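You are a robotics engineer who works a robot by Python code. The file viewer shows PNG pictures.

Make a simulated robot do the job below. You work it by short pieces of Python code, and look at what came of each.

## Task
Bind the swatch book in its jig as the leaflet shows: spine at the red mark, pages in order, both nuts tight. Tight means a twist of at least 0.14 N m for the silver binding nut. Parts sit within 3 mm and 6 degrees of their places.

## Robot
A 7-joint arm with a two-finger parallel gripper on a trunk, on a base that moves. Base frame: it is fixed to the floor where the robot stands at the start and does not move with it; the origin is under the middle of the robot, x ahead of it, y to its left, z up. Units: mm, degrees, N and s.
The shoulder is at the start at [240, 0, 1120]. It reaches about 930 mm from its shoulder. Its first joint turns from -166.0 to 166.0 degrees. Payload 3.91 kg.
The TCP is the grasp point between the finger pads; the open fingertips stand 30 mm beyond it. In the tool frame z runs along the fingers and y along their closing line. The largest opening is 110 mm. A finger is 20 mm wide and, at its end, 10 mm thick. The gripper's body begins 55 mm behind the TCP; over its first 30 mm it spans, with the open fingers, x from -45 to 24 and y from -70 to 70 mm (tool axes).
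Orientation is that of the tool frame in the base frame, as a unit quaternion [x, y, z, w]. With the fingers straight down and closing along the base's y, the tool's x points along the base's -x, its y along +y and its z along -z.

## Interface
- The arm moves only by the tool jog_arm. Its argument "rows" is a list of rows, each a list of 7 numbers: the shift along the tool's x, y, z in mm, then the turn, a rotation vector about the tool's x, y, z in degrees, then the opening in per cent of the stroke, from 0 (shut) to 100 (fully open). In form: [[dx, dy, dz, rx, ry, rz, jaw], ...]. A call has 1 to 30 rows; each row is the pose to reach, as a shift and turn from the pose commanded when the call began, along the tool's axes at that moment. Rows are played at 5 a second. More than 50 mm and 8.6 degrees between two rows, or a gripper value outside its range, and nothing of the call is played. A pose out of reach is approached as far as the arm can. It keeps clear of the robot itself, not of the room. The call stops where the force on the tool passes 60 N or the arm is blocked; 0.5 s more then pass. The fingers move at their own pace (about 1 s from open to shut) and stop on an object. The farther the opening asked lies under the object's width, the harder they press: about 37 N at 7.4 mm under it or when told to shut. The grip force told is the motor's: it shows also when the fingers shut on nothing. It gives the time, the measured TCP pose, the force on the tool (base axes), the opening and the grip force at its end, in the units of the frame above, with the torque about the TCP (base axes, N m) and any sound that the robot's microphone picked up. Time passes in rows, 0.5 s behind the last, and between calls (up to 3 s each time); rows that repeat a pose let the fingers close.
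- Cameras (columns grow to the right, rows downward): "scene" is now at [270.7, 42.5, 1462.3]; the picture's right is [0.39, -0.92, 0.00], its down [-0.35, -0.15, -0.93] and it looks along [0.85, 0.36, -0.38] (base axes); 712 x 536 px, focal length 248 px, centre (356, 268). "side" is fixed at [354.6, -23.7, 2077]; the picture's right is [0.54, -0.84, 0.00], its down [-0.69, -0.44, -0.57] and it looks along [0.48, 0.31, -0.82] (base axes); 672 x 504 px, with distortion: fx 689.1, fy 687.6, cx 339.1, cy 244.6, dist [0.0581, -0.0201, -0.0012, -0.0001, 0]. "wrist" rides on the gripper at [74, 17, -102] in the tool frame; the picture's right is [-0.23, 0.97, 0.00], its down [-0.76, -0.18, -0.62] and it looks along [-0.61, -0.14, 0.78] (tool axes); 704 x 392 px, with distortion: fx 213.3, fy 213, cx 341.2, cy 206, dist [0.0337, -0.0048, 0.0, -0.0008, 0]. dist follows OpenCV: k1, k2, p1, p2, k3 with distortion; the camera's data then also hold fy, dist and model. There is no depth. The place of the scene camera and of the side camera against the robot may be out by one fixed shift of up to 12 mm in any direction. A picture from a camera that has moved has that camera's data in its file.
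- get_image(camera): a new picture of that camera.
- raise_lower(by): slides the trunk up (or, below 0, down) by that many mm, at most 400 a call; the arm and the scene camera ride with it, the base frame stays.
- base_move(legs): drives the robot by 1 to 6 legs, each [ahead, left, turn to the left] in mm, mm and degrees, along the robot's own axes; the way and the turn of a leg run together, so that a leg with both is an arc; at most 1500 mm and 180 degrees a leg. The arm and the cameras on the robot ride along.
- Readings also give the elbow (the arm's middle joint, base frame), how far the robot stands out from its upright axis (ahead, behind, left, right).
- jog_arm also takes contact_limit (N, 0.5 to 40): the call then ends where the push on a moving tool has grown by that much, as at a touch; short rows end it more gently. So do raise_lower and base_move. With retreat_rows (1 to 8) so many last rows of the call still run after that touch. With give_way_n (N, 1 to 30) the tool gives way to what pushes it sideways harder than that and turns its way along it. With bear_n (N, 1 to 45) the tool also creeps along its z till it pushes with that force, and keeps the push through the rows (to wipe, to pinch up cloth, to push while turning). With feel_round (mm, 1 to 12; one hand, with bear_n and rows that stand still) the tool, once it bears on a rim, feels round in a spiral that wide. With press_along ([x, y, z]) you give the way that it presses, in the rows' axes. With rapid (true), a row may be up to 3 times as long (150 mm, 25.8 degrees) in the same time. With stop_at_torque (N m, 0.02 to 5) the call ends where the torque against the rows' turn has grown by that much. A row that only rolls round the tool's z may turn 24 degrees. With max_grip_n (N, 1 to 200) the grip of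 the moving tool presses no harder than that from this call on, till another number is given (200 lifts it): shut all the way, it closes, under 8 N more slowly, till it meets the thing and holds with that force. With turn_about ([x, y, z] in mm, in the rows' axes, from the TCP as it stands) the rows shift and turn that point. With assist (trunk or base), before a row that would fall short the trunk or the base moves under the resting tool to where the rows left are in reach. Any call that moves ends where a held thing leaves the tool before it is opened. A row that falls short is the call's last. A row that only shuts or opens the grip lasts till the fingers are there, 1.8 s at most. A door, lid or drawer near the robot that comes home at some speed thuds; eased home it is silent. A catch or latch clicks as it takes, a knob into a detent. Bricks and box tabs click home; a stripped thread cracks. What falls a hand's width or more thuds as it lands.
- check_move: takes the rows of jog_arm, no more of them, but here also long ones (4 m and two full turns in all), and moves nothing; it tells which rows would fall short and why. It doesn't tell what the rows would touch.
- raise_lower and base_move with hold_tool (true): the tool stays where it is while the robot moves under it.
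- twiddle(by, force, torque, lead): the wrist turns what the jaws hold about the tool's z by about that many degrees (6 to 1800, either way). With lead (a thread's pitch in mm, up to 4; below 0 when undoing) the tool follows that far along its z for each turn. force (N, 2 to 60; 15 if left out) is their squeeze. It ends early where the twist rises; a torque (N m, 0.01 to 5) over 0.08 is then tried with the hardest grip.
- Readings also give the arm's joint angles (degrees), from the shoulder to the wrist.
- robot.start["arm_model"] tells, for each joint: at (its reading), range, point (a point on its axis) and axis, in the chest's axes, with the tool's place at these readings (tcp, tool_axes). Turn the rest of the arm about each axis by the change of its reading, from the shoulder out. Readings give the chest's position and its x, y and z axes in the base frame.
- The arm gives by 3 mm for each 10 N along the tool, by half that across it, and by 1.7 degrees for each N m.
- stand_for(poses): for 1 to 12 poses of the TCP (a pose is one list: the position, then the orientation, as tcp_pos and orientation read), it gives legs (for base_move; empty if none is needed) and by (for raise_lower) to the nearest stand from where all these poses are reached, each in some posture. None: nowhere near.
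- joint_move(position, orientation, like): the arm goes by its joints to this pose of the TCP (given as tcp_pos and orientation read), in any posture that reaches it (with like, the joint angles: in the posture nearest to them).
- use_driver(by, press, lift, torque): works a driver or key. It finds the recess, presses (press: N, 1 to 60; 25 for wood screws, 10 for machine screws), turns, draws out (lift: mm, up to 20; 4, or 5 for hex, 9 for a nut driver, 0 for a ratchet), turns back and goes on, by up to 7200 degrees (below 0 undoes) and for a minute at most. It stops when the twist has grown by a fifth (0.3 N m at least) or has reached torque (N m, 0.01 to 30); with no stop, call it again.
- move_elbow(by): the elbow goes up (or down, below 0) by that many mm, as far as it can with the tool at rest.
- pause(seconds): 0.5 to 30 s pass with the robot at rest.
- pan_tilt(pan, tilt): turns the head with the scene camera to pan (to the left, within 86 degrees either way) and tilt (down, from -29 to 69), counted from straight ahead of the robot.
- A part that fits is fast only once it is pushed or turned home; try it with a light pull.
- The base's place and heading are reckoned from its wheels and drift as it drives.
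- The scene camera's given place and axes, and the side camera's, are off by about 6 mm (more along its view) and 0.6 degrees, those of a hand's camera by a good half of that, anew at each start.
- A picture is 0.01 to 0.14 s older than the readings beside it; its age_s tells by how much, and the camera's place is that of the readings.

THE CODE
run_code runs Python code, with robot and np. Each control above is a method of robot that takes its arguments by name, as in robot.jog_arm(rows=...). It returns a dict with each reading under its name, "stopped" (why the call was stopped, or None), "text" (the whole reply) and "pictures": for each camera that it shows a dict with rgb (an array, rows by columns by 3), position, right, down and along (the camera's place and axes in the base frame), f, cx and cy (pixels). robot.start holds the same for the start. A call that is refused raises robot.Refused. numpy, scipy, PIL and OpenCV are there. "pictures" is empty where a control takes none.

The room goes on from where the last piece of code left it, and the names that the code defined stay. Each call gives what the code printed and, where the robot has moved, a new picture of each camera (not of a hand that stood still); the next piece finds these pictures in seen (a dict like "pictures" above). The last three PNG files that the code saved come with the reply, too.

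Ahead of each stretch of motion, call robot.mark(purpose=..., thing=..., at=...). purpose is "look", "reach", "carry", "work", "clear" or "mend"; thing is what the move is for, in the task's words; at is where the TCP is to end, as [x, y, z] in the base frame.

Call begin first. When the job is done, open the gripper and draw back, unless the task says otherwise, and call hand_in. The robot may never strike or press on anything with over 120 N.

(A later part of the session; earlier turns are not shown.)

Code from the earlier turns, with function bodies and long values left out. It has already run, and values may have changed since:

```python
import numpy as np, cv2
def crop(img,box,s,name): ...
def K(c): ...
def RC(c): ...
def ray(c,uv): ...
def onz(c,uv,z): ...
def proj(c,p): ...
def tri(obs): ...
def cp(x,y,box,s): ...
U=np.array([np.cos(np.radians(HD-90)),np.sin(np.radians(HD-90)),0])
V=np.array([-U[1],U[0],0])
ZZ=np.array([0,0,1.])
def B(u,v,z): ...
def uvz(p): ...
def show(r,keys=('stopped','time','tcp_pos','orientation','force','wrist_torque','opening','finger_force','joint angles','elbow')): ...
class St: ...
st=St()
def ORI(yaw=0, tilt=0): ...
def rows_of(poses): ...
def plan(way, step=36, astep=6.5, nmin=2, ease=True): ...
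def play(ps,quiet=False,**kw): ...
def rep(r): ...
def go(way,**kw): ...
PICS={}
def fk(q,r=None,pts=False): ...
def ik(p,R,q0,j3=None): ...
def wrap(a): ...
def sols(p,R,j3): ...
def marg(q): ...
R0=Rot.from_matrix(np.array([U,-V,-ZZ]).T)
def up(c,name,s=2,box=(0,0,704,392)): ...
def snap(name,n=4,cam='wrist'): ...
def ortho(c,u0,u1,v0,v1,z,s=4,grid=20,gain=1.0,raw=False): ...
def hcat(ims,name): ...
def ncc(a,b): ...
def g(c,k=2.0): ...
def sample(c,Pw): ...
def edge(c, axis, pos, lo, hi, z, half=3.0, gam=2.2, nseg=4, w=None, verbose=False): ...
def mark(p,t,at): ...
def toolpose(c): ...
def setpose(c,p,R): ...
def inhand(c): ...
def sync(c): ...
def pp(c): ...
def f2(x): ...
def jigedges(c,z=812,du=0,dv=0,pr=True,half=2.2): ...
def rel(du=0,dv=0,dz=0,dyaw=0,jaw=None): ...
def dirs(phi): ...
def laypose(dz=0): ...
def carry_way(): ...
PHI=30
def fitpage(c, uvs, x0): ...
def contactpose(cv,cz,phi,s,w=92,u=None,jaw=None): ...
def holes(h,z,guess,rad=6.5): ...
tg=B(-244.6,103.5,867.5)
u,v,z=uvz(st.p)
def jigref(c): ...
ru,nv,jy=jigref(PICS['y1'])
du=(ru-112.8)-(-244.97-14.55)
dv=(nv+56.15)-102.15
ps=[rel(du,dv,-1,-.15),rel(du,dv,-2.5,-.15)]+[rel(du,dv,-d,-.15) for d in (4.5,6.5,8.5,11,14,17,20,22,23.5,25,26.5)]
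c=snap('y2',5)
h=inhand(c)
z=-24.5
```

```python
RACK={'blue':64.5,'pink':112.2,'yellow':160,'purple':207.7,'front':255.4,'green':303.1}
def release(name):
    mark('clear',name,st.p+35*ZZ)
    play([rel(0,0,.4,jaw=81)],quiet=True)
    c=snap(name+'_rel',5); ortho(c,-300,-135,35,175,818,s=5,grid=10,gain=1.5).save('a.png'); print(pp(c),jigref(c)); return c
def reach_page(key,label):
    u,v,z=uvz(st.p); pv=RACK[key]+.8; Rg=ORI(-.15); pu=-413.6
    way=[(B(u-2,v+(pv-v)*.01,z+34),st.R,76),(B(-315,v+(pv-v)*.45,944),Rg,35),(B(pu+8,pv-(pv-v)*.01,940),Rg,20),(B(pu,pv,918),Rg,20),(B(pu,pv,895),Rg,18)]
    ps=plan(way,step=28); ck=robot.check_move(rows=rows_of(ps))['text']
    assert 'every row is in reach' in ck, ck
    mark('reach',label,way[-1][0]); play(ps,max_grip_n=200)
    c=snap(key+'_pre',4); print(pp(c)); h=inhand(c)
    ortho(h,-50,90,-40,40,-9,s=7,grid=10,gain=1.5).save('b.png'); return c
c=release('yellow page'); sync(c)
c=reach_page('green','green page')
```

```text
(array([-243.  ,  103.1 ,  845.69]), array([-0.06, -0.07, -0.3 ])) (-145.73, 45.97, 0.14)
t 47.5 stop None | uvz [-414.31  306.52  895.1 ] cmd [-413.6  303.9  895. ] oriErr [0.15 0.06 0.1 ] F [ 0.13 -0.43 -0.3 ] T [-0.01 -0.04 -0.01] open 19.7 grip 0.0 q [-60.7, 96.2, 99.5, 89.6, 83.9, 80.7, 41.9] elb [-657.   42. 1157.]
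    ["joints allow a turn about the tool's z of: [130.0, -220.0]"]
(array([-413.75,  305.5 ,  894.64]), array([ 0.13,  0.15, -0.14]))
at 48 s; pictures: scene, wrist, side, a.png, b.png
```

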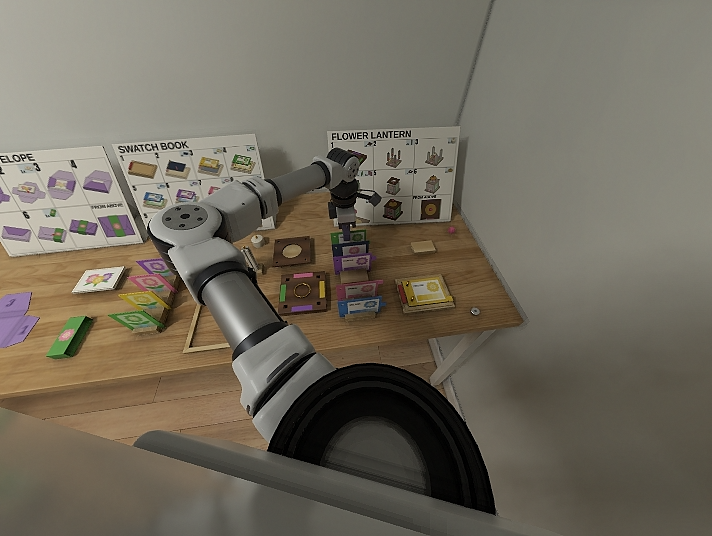

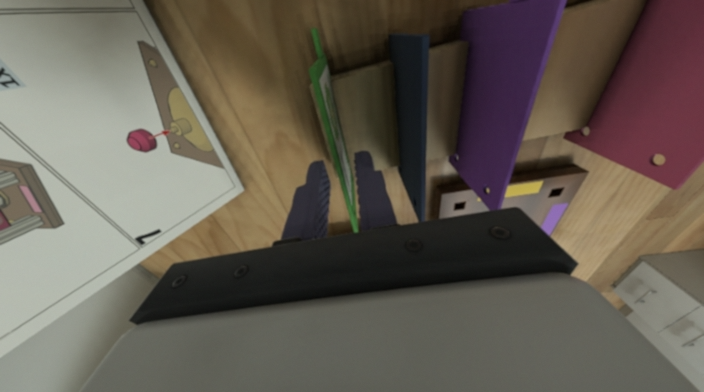

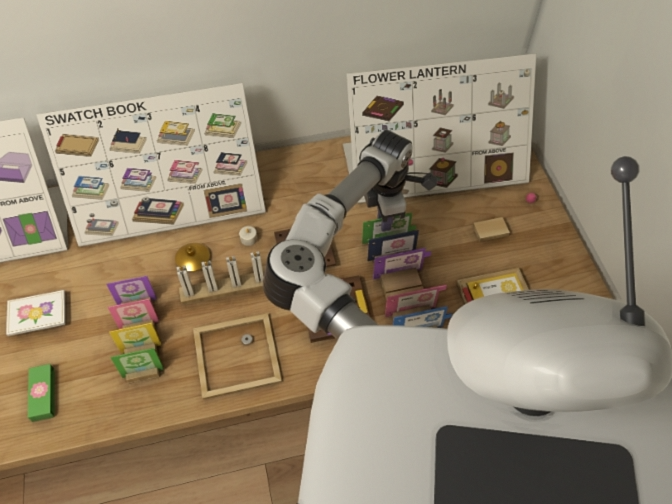

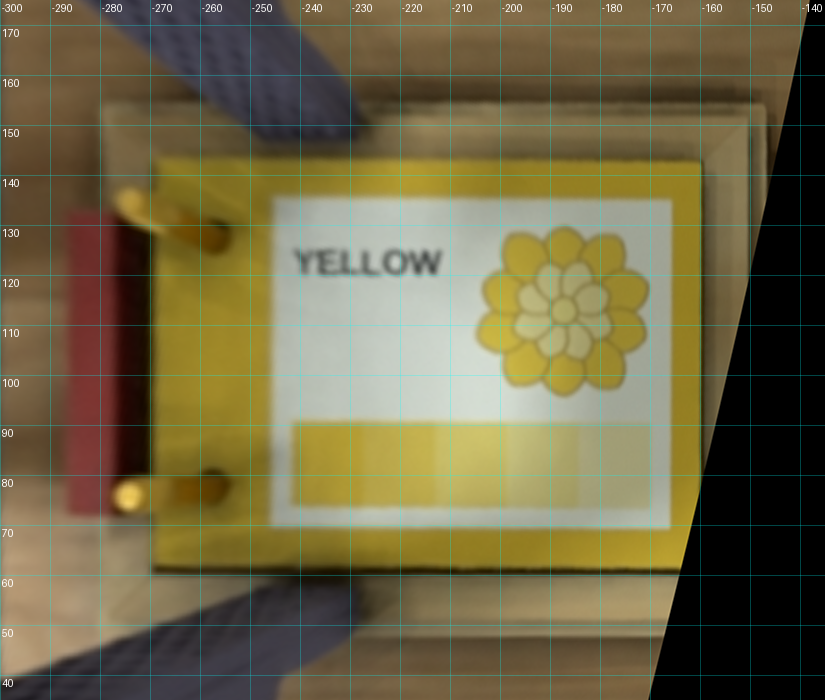

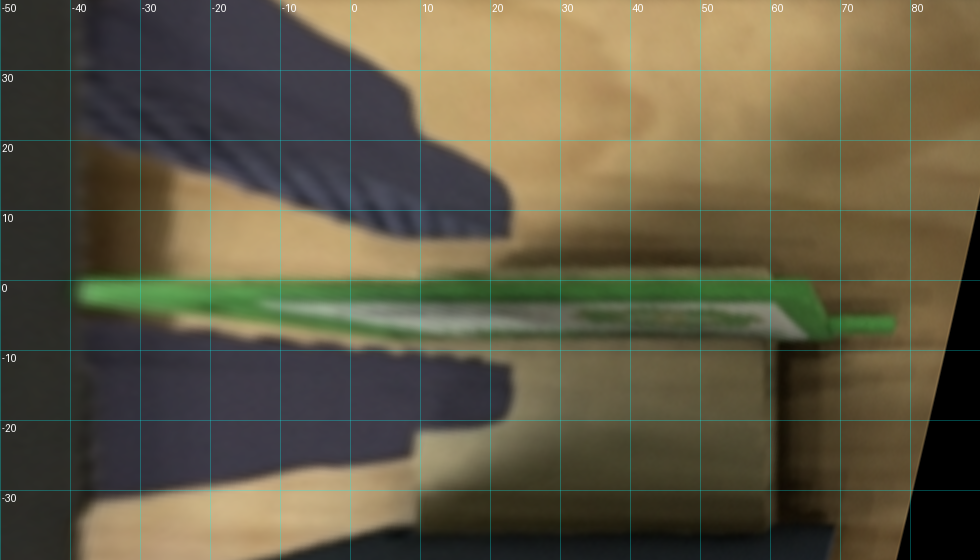

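```python
LB=89.5
def laypose(dz=0,cu=10.7):
    t,n=dirs(PHI); x=np.array([258.5,813.3+dz])+LB*t-1.0*n
    return (B(-163.5-cu,*x),ORI(0,PHI),0)
def pinch_carry(label,key,dv=0,dz=0,cu=10.7):
    p0=rel(0,dv,dz)
    play([p0,(p0[0],p0[1],0)],max_grip_n=25,quiet=True); r=st.r; print('pinch',r['opening'],r['finger_force'],r.get('mean force'))
    assert 0.6<r['opening']<4
    u,v,z=uvz(st.p); L=laypose(3,cu); lu,lv,lz=uvz(L[0])
    way=[(B(u,v,z+22),st.R,0),(B(u+25,v,z+44),st.R,0),(B(-283,v,z+47),ORI(0,0),0),(B(-212,v+(lv-v)*.65,lz+32),ORI(0,PHI*.68),0),L]
    ps=plan(way,step=26,astep=5.5); ck=robot.check_move(rows=rows_of(ps))['text']
    assert 'every row is in reach' in ck, ck
    mark('carry',label+' onto the block, to take it by its edges',laypose(0,cu)[0])
    play(ps); c=snap(key+'_l0',4);print(pp(c))
    ortho(c,-260,-90,200,340,812.9,s=5,grid=10,gain=1.5).save('b.png')
    far=edge(c,'v',293.5,-185,-135,812.9,half=3.5,w=[-1,-1,-1],nseg=2); right=edge(c,'u',-128.5,275,290,812.9,half=3.5,w=[-1,-1,-1],nseg=1); print('block far',f2(far),'right',f2(right))
    return c,float(far[0])
print('yellow ref',f2(edge(PICS['l0'],'v',293.5,-185,-135,812.9,half=3.5,w=[-1,-1,-1],nseg=2)),f2(edge(PICS['l1'],'v',249,-185,-135,812.9,half=3,w=[1,1,1],nseg=2)))
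c,far=pinch_carry('green page','green',dv=-1)
```

```text
yellow ref (293.73, -1.02) (249.53, -0.28)
pinch 1.4 22.7 None
t 53.0 stop None | uvz [-173.73  301.97  894.1 ] cmd [-174.2   302.38  894.31] oriErr [ 0.13 -0.08  0.37] F [ 0.91 -0.51 -0.3 ] T [0.01 0.02 0.  ] open 1.4 grip 22.6 q [-11.9, 87.8, 97.4, 28.7, 66.0, 108.0, 50.5] elb [-365.   95. 1106.]
    ["joints allow a turn about the tool's z of: [120.0, -220.0]"]
(array([-173.42,  302.57,  893.98]), array([-29.83,  -0.05,   0.42]))
block far (295.61, 0.13) right (-127.52, 0.0)
at 53 s; pictures: scene, wrist, side, b.png
```

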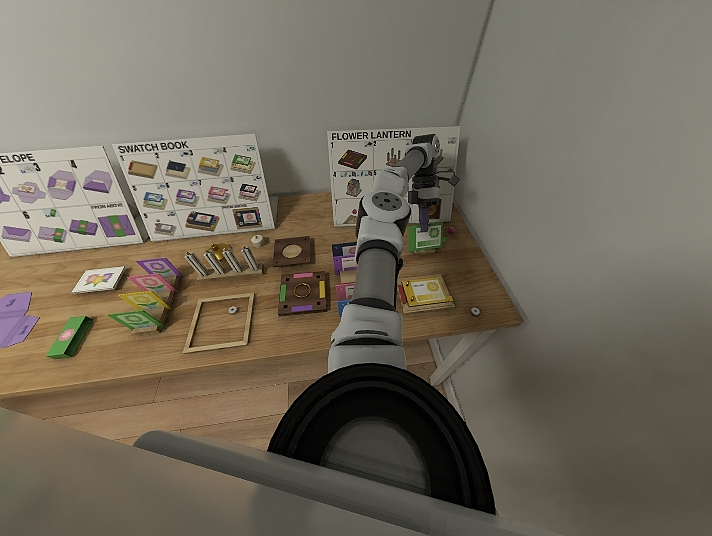

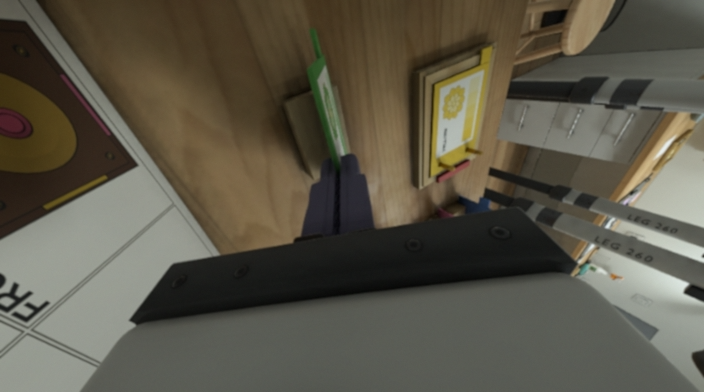

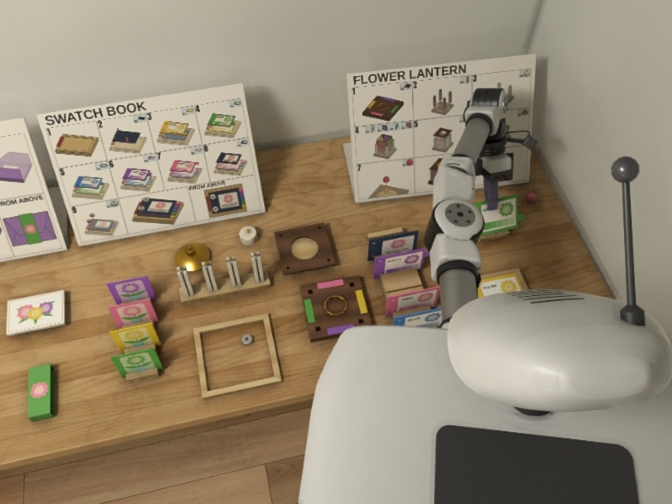

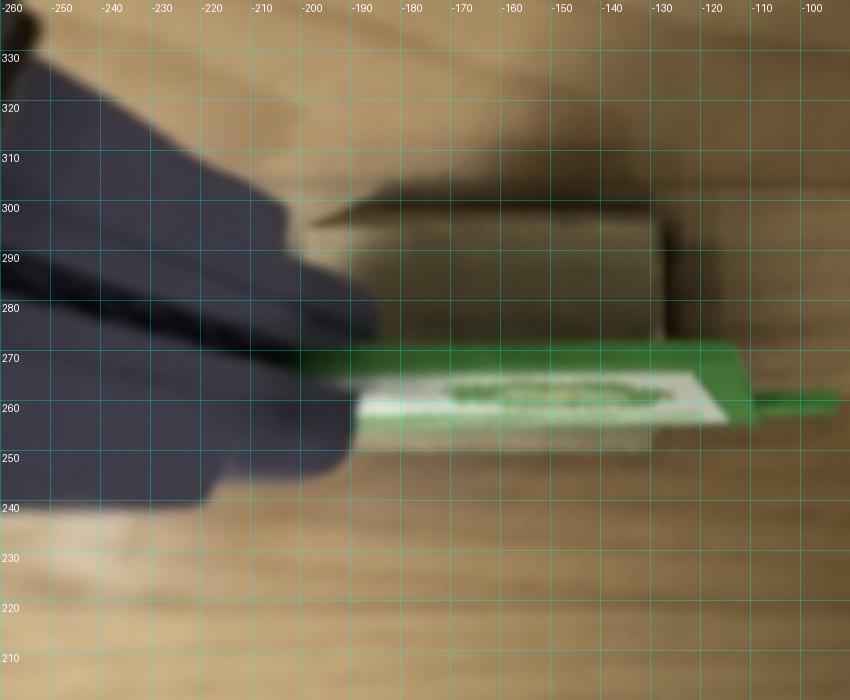

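```python
def laydown(label,key,far):
    c0=PICS[key+'_l0']; sync(c0); u,v,z=uvz(st.p)
    dv=float(np.clip((far-45.5+8.5)-(v-LB*.5+.87),-3,3))
    ps=[rel(0,dv,-1.3)]+[rel(0,dv,-d) for d in (2.4,3.4,4.4,5.4,6.4)]
    mark('carry',label+', laid flat on the block',B(u,279,840.3))
    r=play(ps,contact_limit=3,quiet=True); u,v,z=uvz(st.p); print('set down',r['stopped'] is not None,u,v,z)
    assert r['stopped']
    L=float(np.clip((z-813.35)/np.cos(np.radians(30)),88.5,91.5)); off=(v-L*.5+.87)-256.6; s0=3.2+(91.1-L); fo=far-294.5
    print('L',L,'off',off,'s',s0)
    path=[(328.8+off,844,30,s0),(330+off,839,30,s0),(330.8+off,831.5,30,s0),(329.5+off,823.8,30,s0),(325+off*.8,817.3,28,s0+.3),(320+off*.5+fo*.5,813.2,22,s0+.6),(318.5+fo,812.7,15,s0+.3),(319.5+fo,812.9,8,3.4),(322.5+fo,812.9,2.5,2.8),(324+fo,812.9,0,2.6)]
    ps=[rel(jaw=30),rel(jaw=84)]+[contactpose(*x,u=u,jaw=84) for x in path]
    play(ps); c=snap(key+'_l2',4);print(pp(c)); ortho(c,-260,-80,200,350,816,s=5,grid=10,gain=1.5).save('a.png'); return c
c=laydown('green page','green',295.4)
```

```text
set down True -174.22858616961466 301.4856874900318 894.4
L 91.5 off 0.005687490031789366 s 2.7999999999999945
t 58.4 stop None | uvz [-175.99  281.43  839.4 ] cmd [-174.23  279.4   839.6 ] oriErr [-0.04 -0.11 -0.05] F [ 0.    0.14 -0.4 ] T [-0.03  0.    0.  ] open 92.7 grip 0.0 q [-30.9, 91.6, 104.0, 77.2, 85.2, 76.8, 24.1] elb [-482.  105. 1122.]
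    ["joints allow a turn about the tool's z of: [140.0, -200.0]"]
(array([-174.47,  280.52,  838.21]), array([ 0.02, -0.  , -0.06]))
at 58 s; pictures: scene, wrist, side, a.png
```

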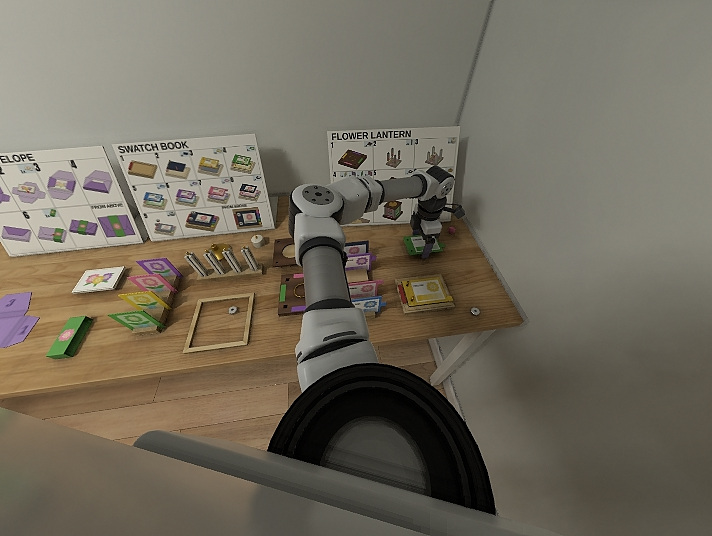

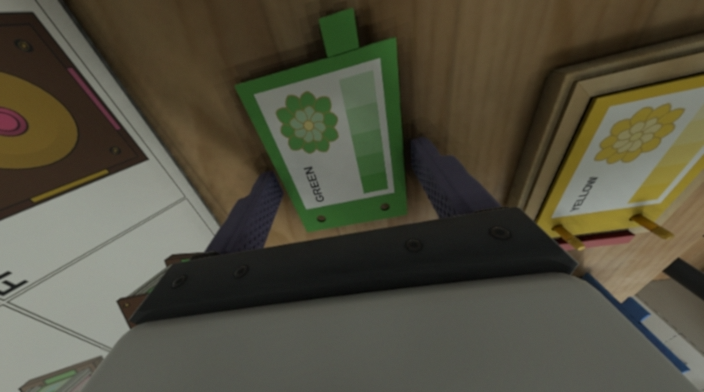

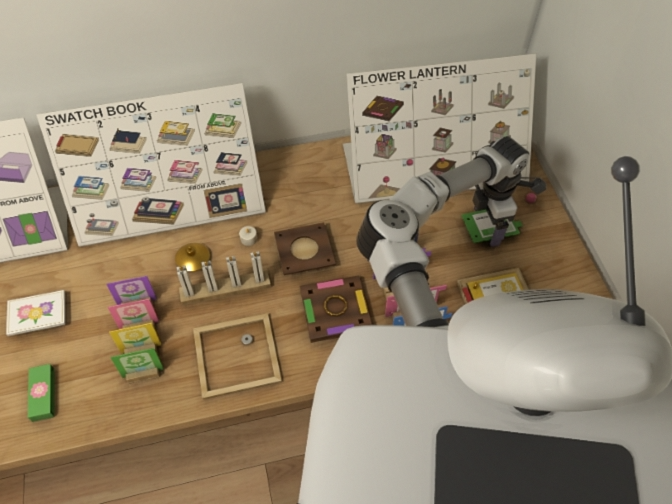

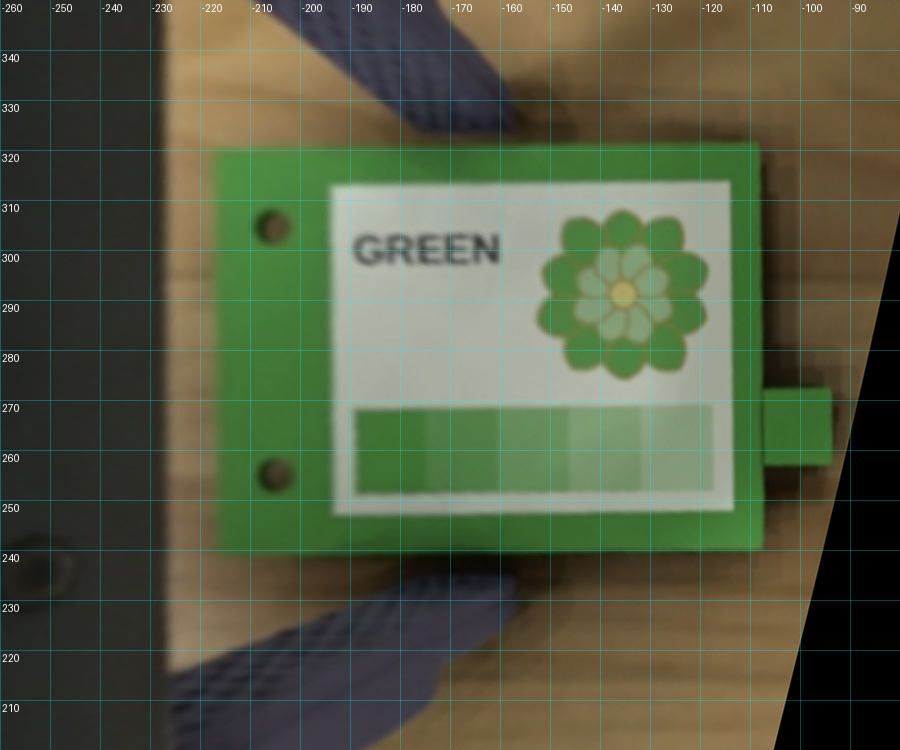

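```python
TAB={'yellow':(-41,-26),'green':(-25,-8),'blue':(-9,9),'purple':(7,25),'pink':(24,41),'front':(99,99)}
def pagefit(c,key,cu=12,cv=0,z=-24.5,half=4.5,yaw=0):
    h=inhand(c); lo,hi=(-38,18) if key=='pink' else (-38,3) if key=='purple' else (12,37) if key in('blue',) else (-3,37)
    for it in range(3):
        a=np.tan(np.radians(yaw)); m=(24+cu+51)/2
        far=edge(h,'v',cv+41+a*(m-cu),24,cu+51,z,half=half); near=edge(h,'v',cv-41+a*(m-cu),24,cu+51,z,half=half)
        right=edge(h,'u',cu+55-a*(lo+hi)/2,cv+lo,cv+hi,z,half=half,nseg=2)
        k=(far[0]-near[0])/81.9; yaw=(far[1]+near[1])/2; a=np.tan(np.radians(yaw))
        cu=74+(right[0]+a*(lo+hi)/2-74)/k-55; cv=-16.7+((far[0]+near[0])/2+16.7)/k-a*(m-cu); z=102-(102-z)/k; half=2.0
    print('page in hand: centre %.2f %.2f top %.2f yaw %.2f'%(cu,cv,z,yaw),'slopes',far[1],near[1],right[1]); return cu,cv,z,yaw
print(pagefit(PICS['y1'],'yellow',28.5))
def grip_carry(label,key,fit):
    cu,cv,z,yaw=fit; sync(PICS[key+'_l2'])
    dv=cv-np.tan(np.radians(yaw))*(cu-3.7)+.55; dz=float(np.clip(z+25,-3,3)); print('adjust',dv,dz,yaw)
    p0=rel(0,dv,dz,yaw); mark('reach',label+', by its edges',p0[0])
    r=play([p0,(p0[0],p0[1],60)],max_grip_n=18,quiet=True); print('grip',r['opening'],r['finger_force'])
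    assert 79<r['opening']<83.5
    c=snap(key+'_g',3); f=pagefit(c,key,cu,-.55,-25); sync(c)
    u,v,z=uvz(st.p); tu=-258.0+43-f[0]+.3; tz=868+(-24.5-f[2])
    mark('carry',label+' onto the posts',B(tu,103.5,848))
    go([(B(u-3,v-8,z+22),st.R,60),(B(u+(tu-u)*.6,180,881),ORI(yaw*.3),60),(B(tu+1.5,110,877),ORI(0),60),(B(tu,103.7,tz-.5),ORI(-.1),60)],step=24)
    return align(key,f)
def align(key,f,tag='_j'):
    c=snap(key+tag,6); f=pagefit(c,key,f[0],f[1],f[2],half=2.5); p,w=pp(c); ru,nv,jy=jigref(c)
    pt,Rt=toolpose(c); hole=uvz(pt+(Rt*R0.inv()).apply((f[0]-43)*U+(f[1]-43*np.tan(np.radians(f[3])))*V+f[2]*ZZ))
    du=ru-112.8-hole[0]; dv=nv+56.15-hole[1]; dy=-(w[2]+f[3])+jy*.5
    print('pose',p,w,'jig',ru,nv,jy,'holes',hole,'-> du %.2f dv %.2f dyaw %.2f'%(du,dv,dy))
    ortho(c,-310,-120,25,185,812,s=5,grid=10,gain=1.5).save('a.png')
    return du,dv,dy,hole[2],f
fit=pagefit(PICS['green_l2'],'green',12,0,-23.5)
al=grip_carry('green page','green',fit)
```

```text
page in hand: centre 28.53 -0.58 top -24.58 yaw -0.05 slopes 0.05 -0.15 -0.04
(np.float64(28.525164697592146), np.float64(-0.5797221697813472), np.float64(-24.577275503970696), np.float64(-0.049999999999999996))
page in hand: centre 11.69 -0.11 top -23.44 yaw 0.65 slopes 0.71 0.59 0.69
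adjust 0.3501960621804545 1.5612718164920807 0.6499999999999999
grip 81.5 16.8
page in hand: centre 12.14 -0.54 top -24.54 yaw 0.39 slopes 0.42 0.35 0.32
t 62.4 stop None | uvz [-224.96  105.55  867.6 ] cmd [-226.84  103.7   867.54] oriErr [-0.28  0.24  0.05] F [-0.36 -0.35 -0.1 ] T [ 0.04  0.01 -0.01] open 81.5 grip 16.9 q [-46.0, 98.9, 103.1, 118.9, 88.0, 74.2, -1.9] elb [-574.   84. 1169.]
    ["joints allow a turn about the tool's z of: [170.0, -170.0]"]
page in hand: centre 12.27 -0.72 top -24.12 yaw 0.43 slopes 0.52 0.34 0.31
pose [-224.76  102.76  867.28] [-0.25 -0.03 -0.  ] jig -144.93 44.9 -0.3 holes [-255.48  101.62  843.15] -> du -2.25 dv -0.57 dyaw -0.58
at 62 s; pictures: scene, wrist, side, a.png
```

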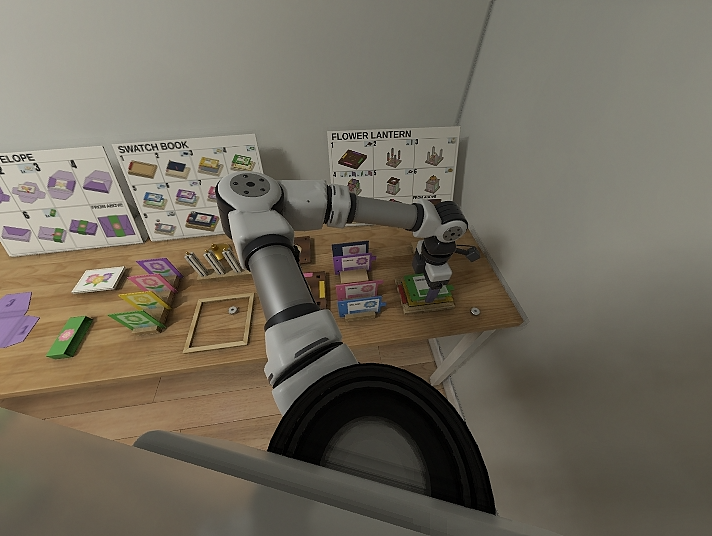

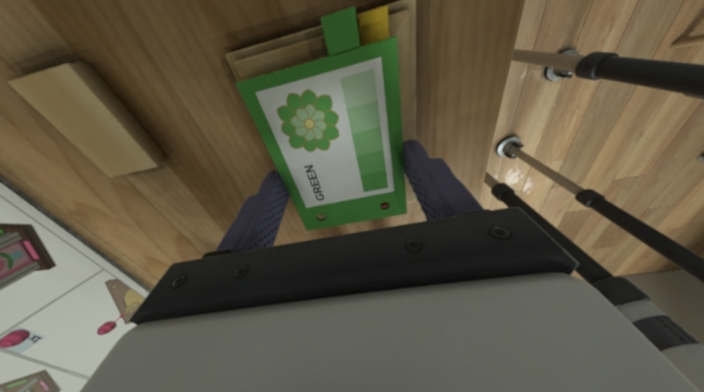

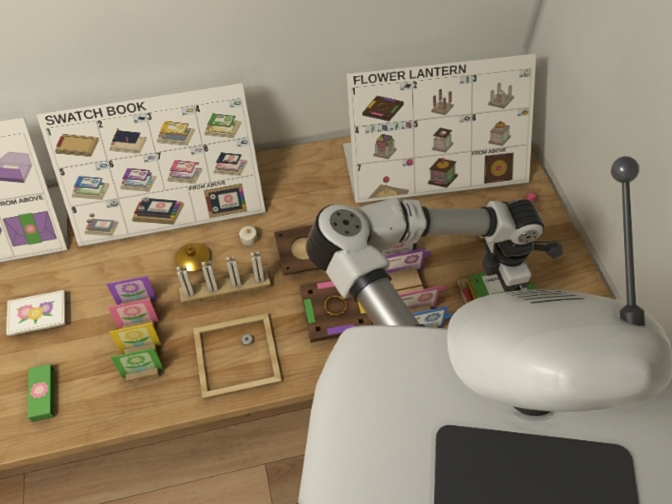

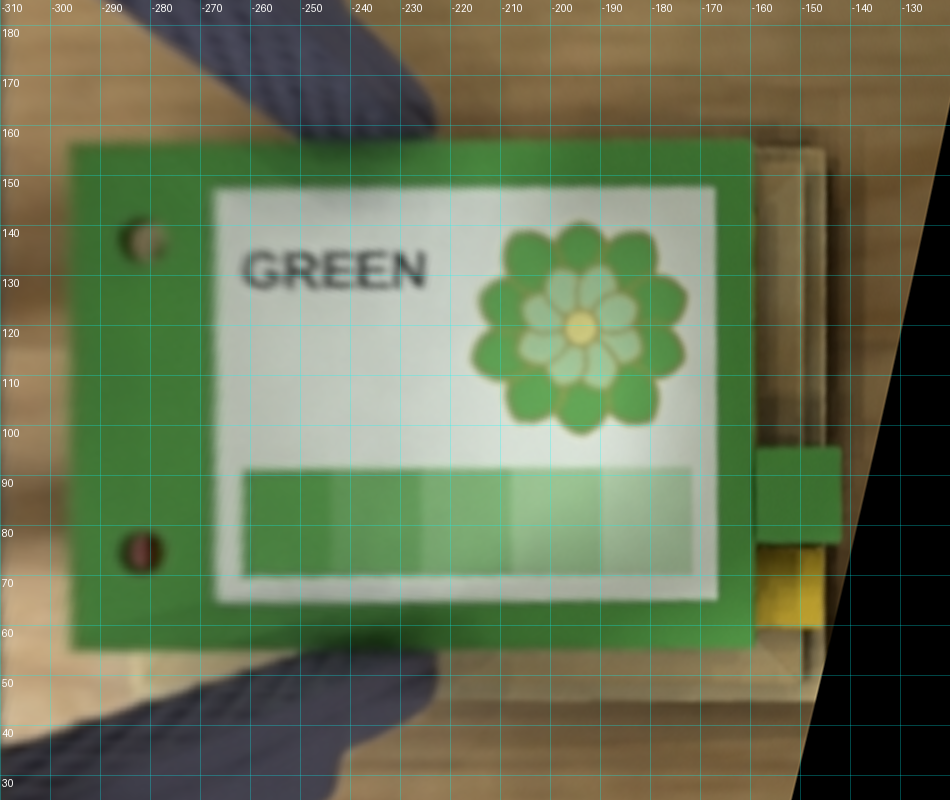

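```python
def lower(key,al,ztop,extra=(0,0)):
    du,dv,dy,hz,f=al; du+=extra[0]; dv+=extra[1]+np.radians(dy)*(43-f[0])
    assert abs(du)<4.5 and abs(dv)<4.5 and abs(dy)<2
    D=hz-ztop   # way until the page lies on the stack
    ds=[.5,1.2,2.7,4.5,6.5]; 
    while ds[-1]<D-7: ds.append(ds[-1]+3)
    while ds[-1]<D+1.5: ds.append(ds[-1]+1.6)
    ps=[rel(du*.75,dv*.75,-ds[0],dy*.75)]+[rel(du,dv,-d,dy) for d in ds[1:]]
    z0=pp(PICS[key+'_j'])[0][2]
    r=play(ps,contact_limit=3.5)
    c=snap(key+'_d',5); p,w=pp(c); print('pose',p,w,'went down',z0-p[2],'of',D,'jig',jigref(c)); f=pagefit(c,key,*f[:3],half=2.5)
    ortho(inhand(c),-60,95,-65,65,f[2],s=6,grid=10,gain=1.5).save('a.png'); return z0-p[2],D
lower('green',al,819.6,extra=(0,-.15))
```

```text
t 64.2 stop stopped in row 7: the force on the tool changed by as much as was asked; the commanded pose now lies on the row's line, as far along as the tool got | uvz [-227.31  104.68  862.4 ] cmd [-227.31  104.68  862.4 ] oriErr [0. 0. 0.] F [-0.06  0.35 -0.6 ] T [-0.02  0.02 -0.03] open 81.5 grip 17.5 q [-46.2, 98.7, 103.7, 119.2, 88.8, 73.8, -1.5] elb [-576.   83. 1167.]
    ["joints allow a turn about the tool's z of: [170.0, -170.0]", "stopped in row 7: the force on the tool changed by as much as was asked; the commanded pose now lies on the row's line, as far along as the tool got"]
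pose [-228.09  104.58  864.25] [-0.07 -0.02 -0.51] went down 3.0307654724294935 of 23.550663204338434 jig (-145.28, 46.64, 0.25)
page in hand: centre 12.43 -0.74 top -23.26 yaw 0.85 slopes 1.2 0.5 0.25
at 64 s; pictures: scene, wrist, side, a.png
```

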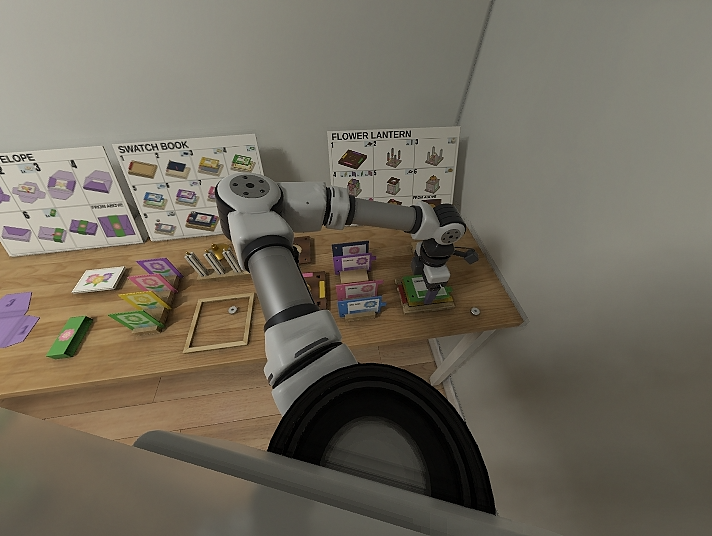

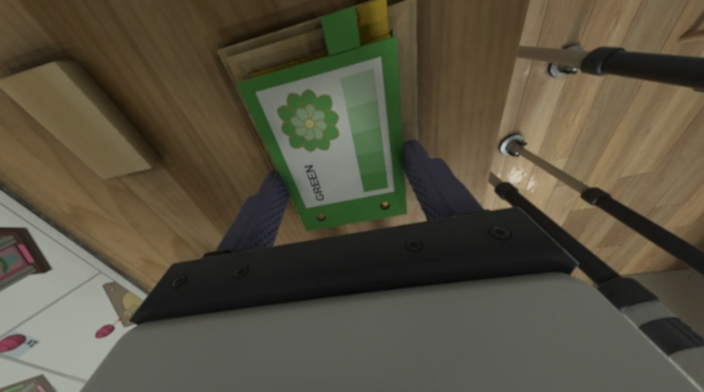

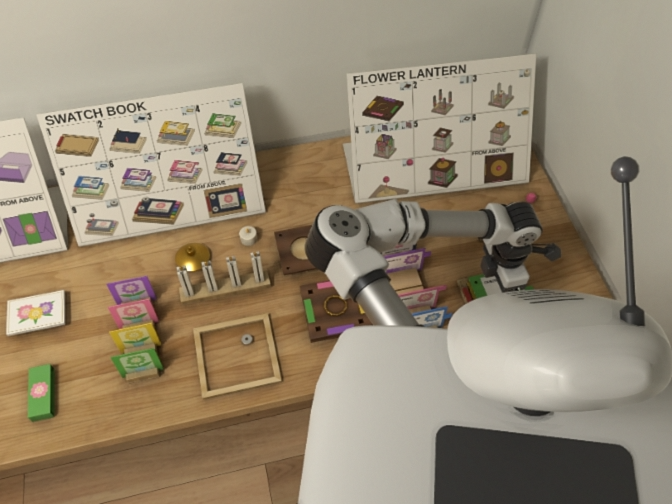

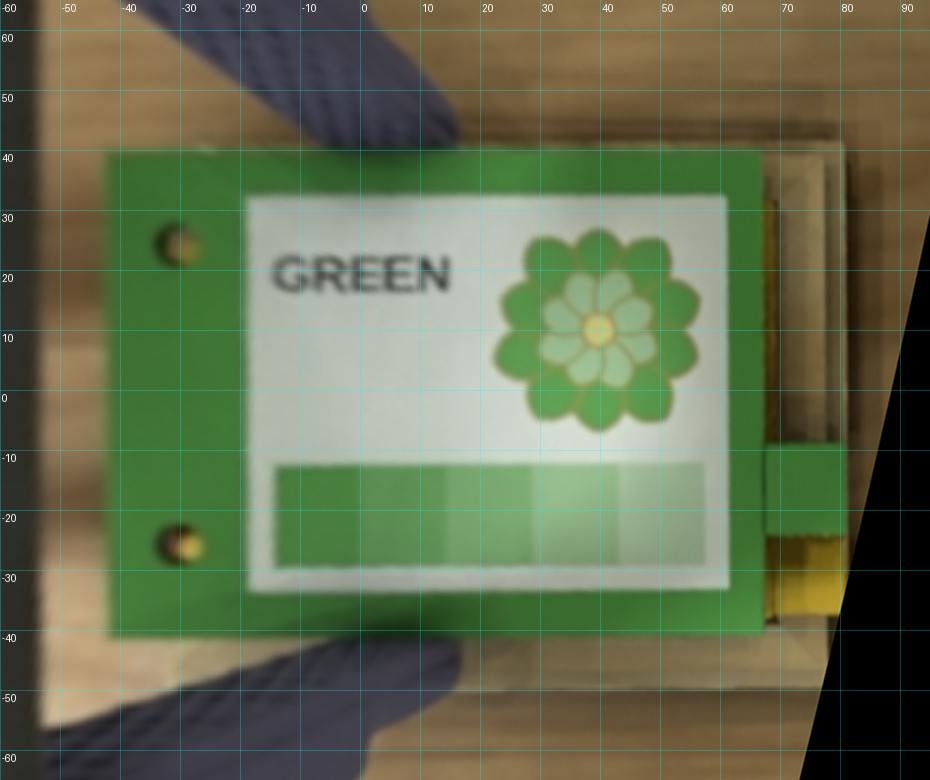

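```python
def labelfit(c,cu,cv=-.55,z=-24.5,yaw=0,pr=True,half=2.5):
    # white label: u from -31.5 to 49, v +-33 about the page's centre
    h=inhand(c)
    for it in range(3):
        a=np.tan(np.radians(yaw))
        far=edge(h,'v',cv+33+a*9,cu-26,cu+44,z,half=half,w=[-1,-1,-1]); near=edge(h,'v',cv-33+a*9,cu-26,cu+44,z,half=half,w=[1,1,1])
        left=edge(h,'u',cu-31.5,cv-28,cv+28,z,half=half,w=[1,1,1],nseg=2); right=edge(h,'u',cu+49,cv-28,cv+28,z,half=half,w=[-1,-1,-1],nseg=2)
        k=(far[0]-near[0])/LAB[0]; yaw=(far[1]+near[1])/2
        cu=74+(right[0]-74)/k-LAB[1]; cv=-16.7+((far[0]+near[0])/2+16.7)/k-np.tan(np.radians(yaw))*9; z=102-(102-z)/k; half=1.8
    if pr: print('label: centre %.2f %.2f top %.2f yaw %.2f'%(cu,cv,z,yaw),'slopes',far[1],near[1],'length',round(right[0]-left[0],2))
    return float(cu),float(cv),float(z),float(yaw)
h=inhand(PICS['y1']);z=-24.58
e=[edge(h,'v',32.5,2,72,z,w=[-1,-1,-1]),edge(h,'v',-33.5,2,72,z,w=[1,1,1]),edge(h,'u',77.5,-28,28,z,w=[-1,-1,-1])];print(e)
LAB=(e[0][0]-e[1][0],e[2][0]-28.53);print(LAB)
for n,cu in (('y0',28.5),('y1',28.5),('y2',28.5),('green_g',12),('green_j',12),('green_d',12)): print(n,end=' ');labelfit(PICS[n],cu)
h=inhand(PICS['green_d'])
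hcat([ortho(h,-42,-18,-38,-14,-24.4,s=25,grid=2,gain=2),ortho(h,-42,-18,12,36,-24.4,s=25,grid=2,gain=2)],'a.png')
```

```text
[(np.float64(32.58), np.float64(-0.06)), (np.float64(-33.65), np.float64(-0.11)), (np.float64(77.57), np.float64(-0.04))]
(np.float64(66.22999999999999), np.float64(49.03999999999999))
y0 label: centre 28.52 -0.54 top -24.54 yaw -0.06 slopes -0.05 -0.07 length 80.2
y1 label: centre 28.52 -0.52 top -24.60 yaw -0.08 slopes -0.05 -0.12 length 80.23
y2 label: centre 28.53 -0.52 top -24.60 yaw -0.08 slopes -0.05 -0.11 length 80.22
green_g label: centre 12.03 -0.43 top -24.50 yaw 0.29 slopes 0.32 0.25 length 80.32
green_j label: centre 12.03 -0.43 top -24.50 yaw 0.29 slopes 0.3 0.28 length 80.3
green_d label: centre 12.08 -0.43 top -24.60 yaw 0.23 slopes 0.11 0.35 length 80.6
at 64 s; pictures: a.png
```

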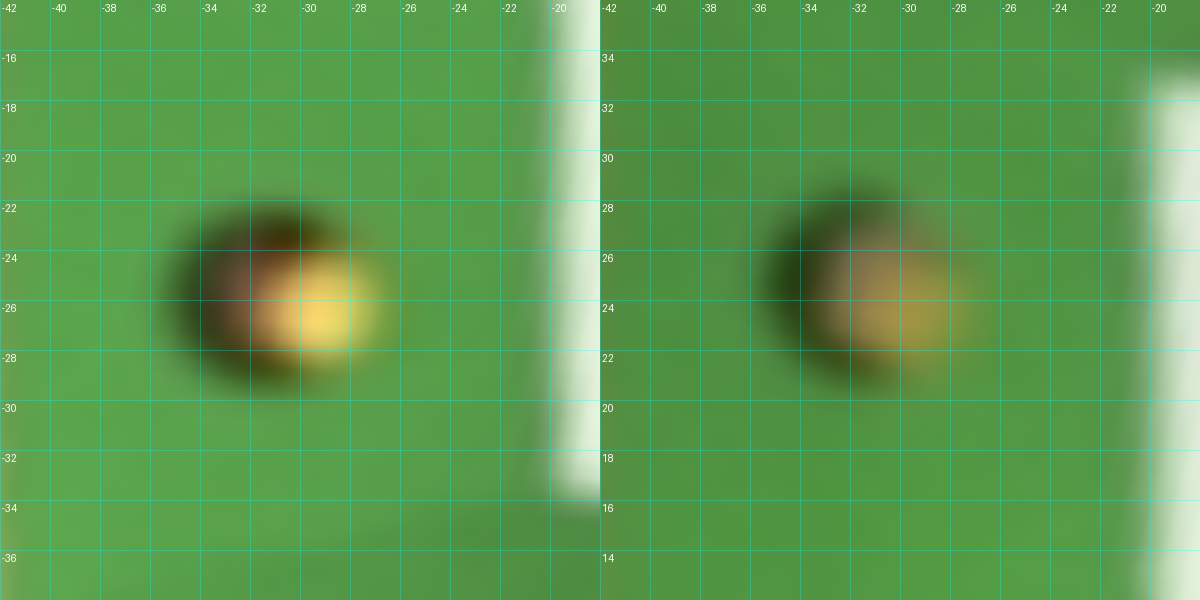

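```python
ps=[rel(.6,-.85,0,.1),rel(.6,-.85,-.8,.1)]+[rel(.6,-.85,-d,.1) for d in (2,3.5,5.5,8,11,14,16,17.6,19.2,20.8,22)]
r=play(ps,contact_limit=4.5)
c=snap('green_d2',5); p,w=pp(c); print('pose',p,w,'jig',jigref(c)); f=labelfit(c,12)
ortho(inhand(c),-60,95,-65,65,f[2],s=6,grid=10,gain=1.5).save('a.png')
```

```text
t 66.4 stop stopped in row 8: the force on the tool changed by as much as was asked; the commanded pose now lies on the row's line, as far along as the tool got | uvz [-227.32  104.25  854.7 ] cmd [-227.32  104.25  854.7 ] oriErr [0. 0. 0.] F [ 0.41 -0.57 -0.2 ] T [-0.02  0.01  0.03] open 81.5 grip 17.0 q [-46.1, 98.2, 104.7, 119.2, 89.8, 73.3, -1.9] elb [-576.   83. 1164.]
    ["joints allow a turn about the tool's z of: [170.0, -170.0]", "stopped in row 8: the force on the tool changed by as much as was asked; the commanded pose now lies on the row's line, as far along as the tool got"]
pose [-228.21  101.54  854.85] [-0.11 -0.01 -0.57] jig (-145.43, 45.58, -0.04)
label: centre 12.14 -0.41 top -24.75 yaw 0.14 slopes -0.16 0.43 length 81.02
at 66 s; pictures: scene, wrist, side, a.png
```

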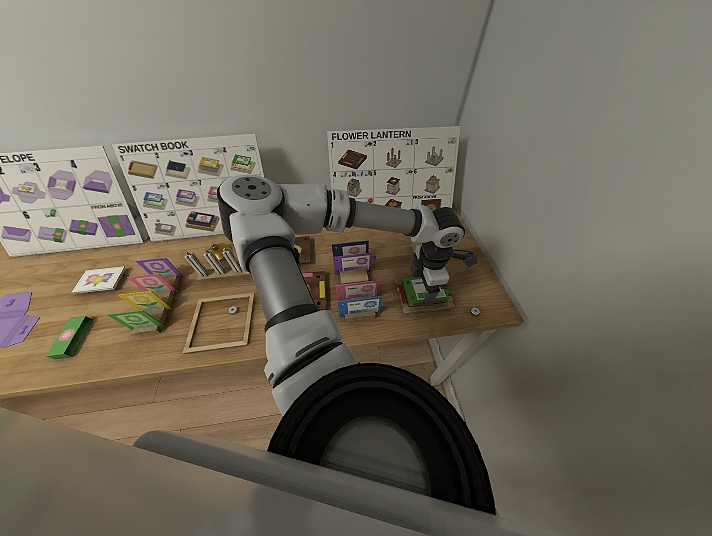

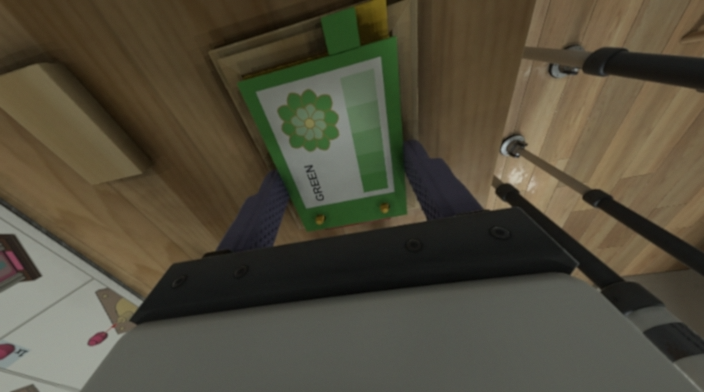

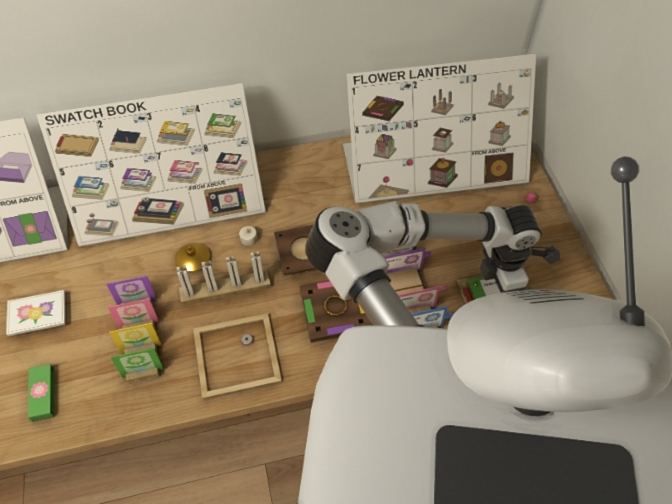

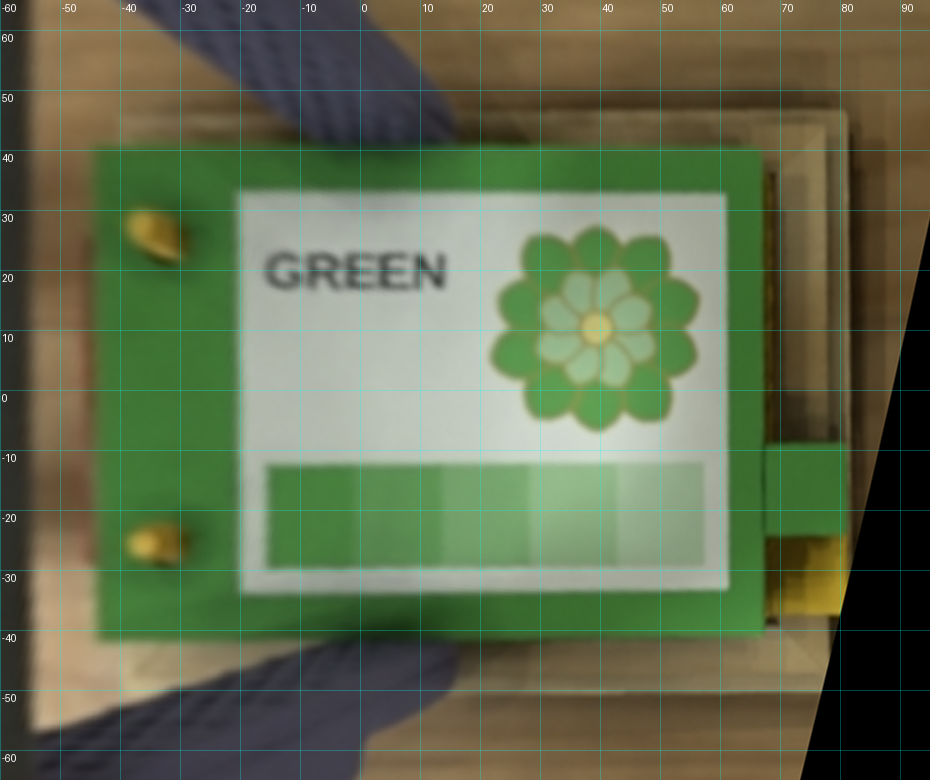

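```python
ps=[rel(.8,.45,-.6,.1)]+[rel(.8,.45,-d,.1) for d in (2,4,6,7.6,9,10.4,11.8)]
r=play(ps,contact_limit=4.5)
c=snap('green_d3',5); p,w=pp(c); print('pose',p,w,'jig',jigref(c)); f=labelfit(c,12)
ortho(inhand(c),-60,95,-65,65,f[2],s=6,grid=10,gain=1.5).save('a.png')
```

```text
t 68.7 stop stopped in row 8: the force on the tool changed by as much as was asked; the commanded pose now lies on the row's line, as far along as the tool got | uvz [-227.11  103.89  847.  ] cmd [-227.11  103.89  847.  ] oriErr [0. 0. 0.] F [-1.42 -0.26  2.  ] T [ 0.04  0.01 -0.01] open 81.5 grip 17.5 q [-45.7, 97.6, 105.6, 118.9, 90.8, 72.7, -2.1] elb [-575.   85. 1161.]
    ["joints allow a turn about the tool's z of: [170.0, -170.0]", "stopped in row 8: the force on the tool changed by as much as was asked; the commanded pose now lies on the row's line, as far along as the tool got"]
pose [-226.66  103.    847.17] [ 0.01 -0.11 -0.61] jig (-144.39, 46.4, 0.32)
label: centre 12.14 -0.42 top -24.75 yaw 0.14 slopes -0.16 0.44 length 81.01
at 69 s; pictures: scene, wrist, side, a.png
```

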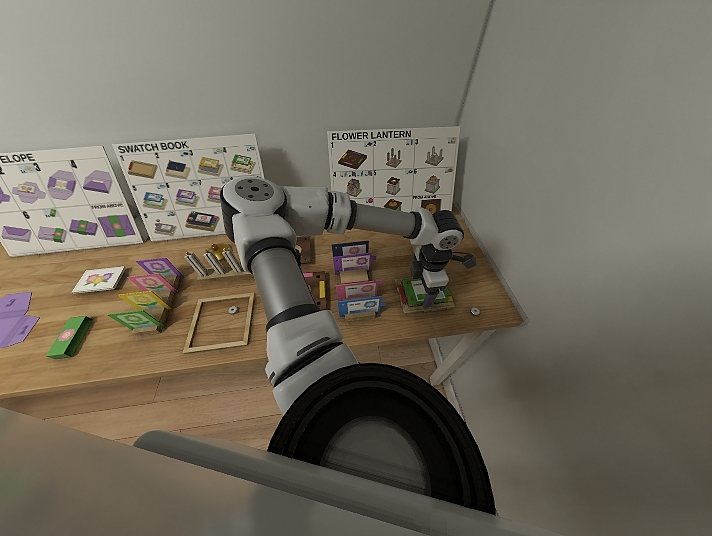

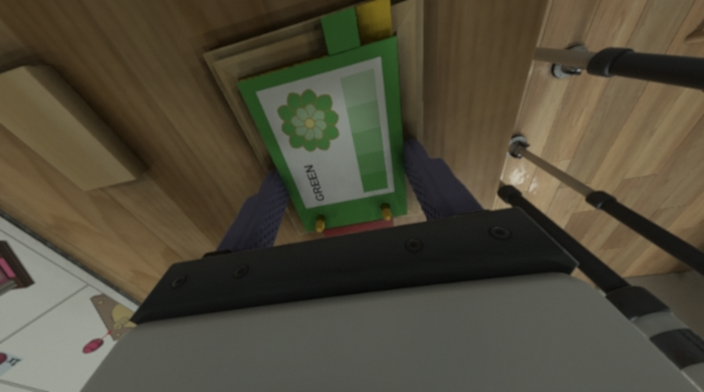

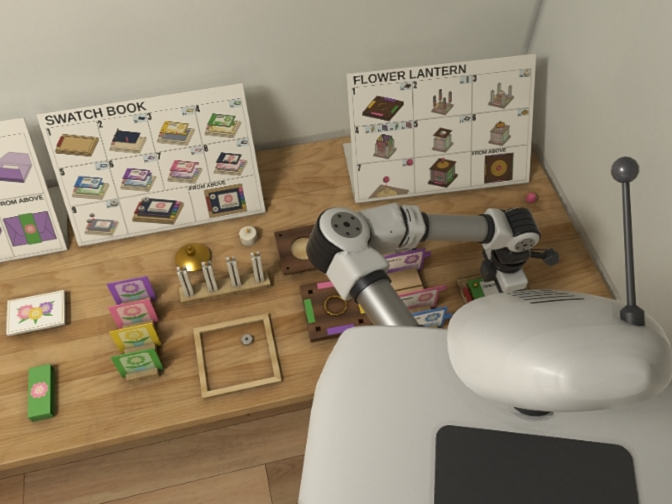

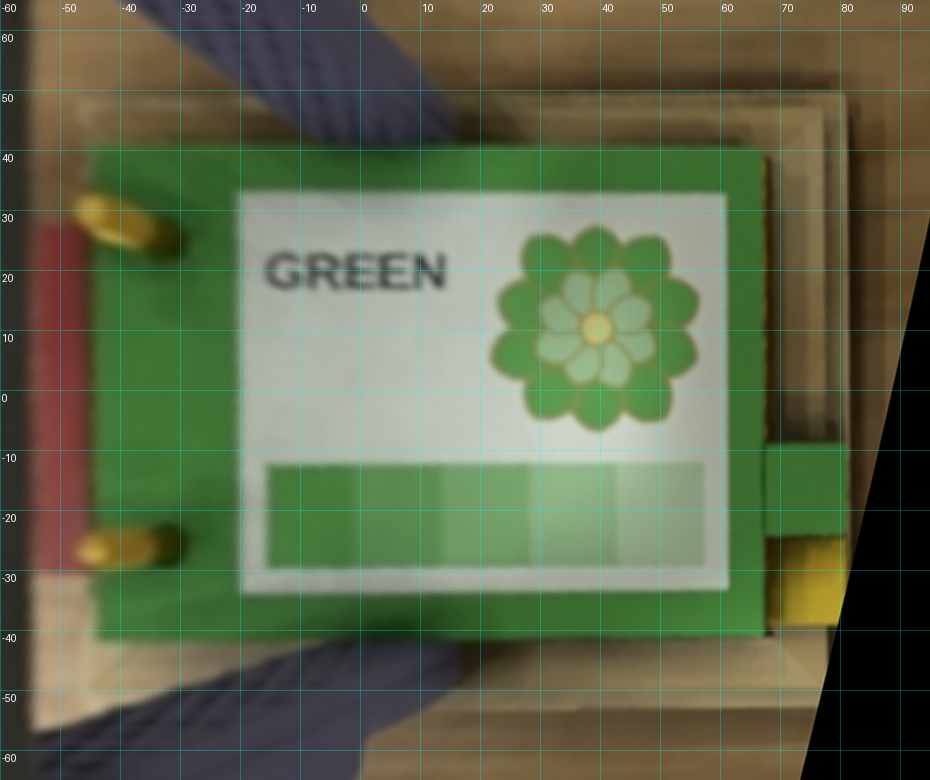

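```python
c=release('green page'); sync(c)
c=reach_page('blue','blue page')
```

```text
(array([-227.24,  101.89,  846.64]), array([ 0.03,  0.03, -0.49])) (-144.98, 46.51, 0.28)
t 72.8 stop None | uvz [-415.68   66.1   896.  ] cmd [-413.6   65.3  895. ] oriErr [ 0.3   0.13 -0.05] F [ 0.42 -0.43 -0.2 ] T [-0.   -0.04 -0.02] open 20.2 grip 0.1 q [-81.7, 102.9, 99.1, 138.3, 88.1, 74.6, 14.7] elb [-741.  -55. 1198.]
    ["joints allow a turn about the tool's z of: [150.0, -180.0]"]
(array([-413.9 ,   64.93,  895.95]), array([ 0.05,  0.33, -0.33]))
at 73 s; pictures: scene, wrist, side, a.png, b.png
```

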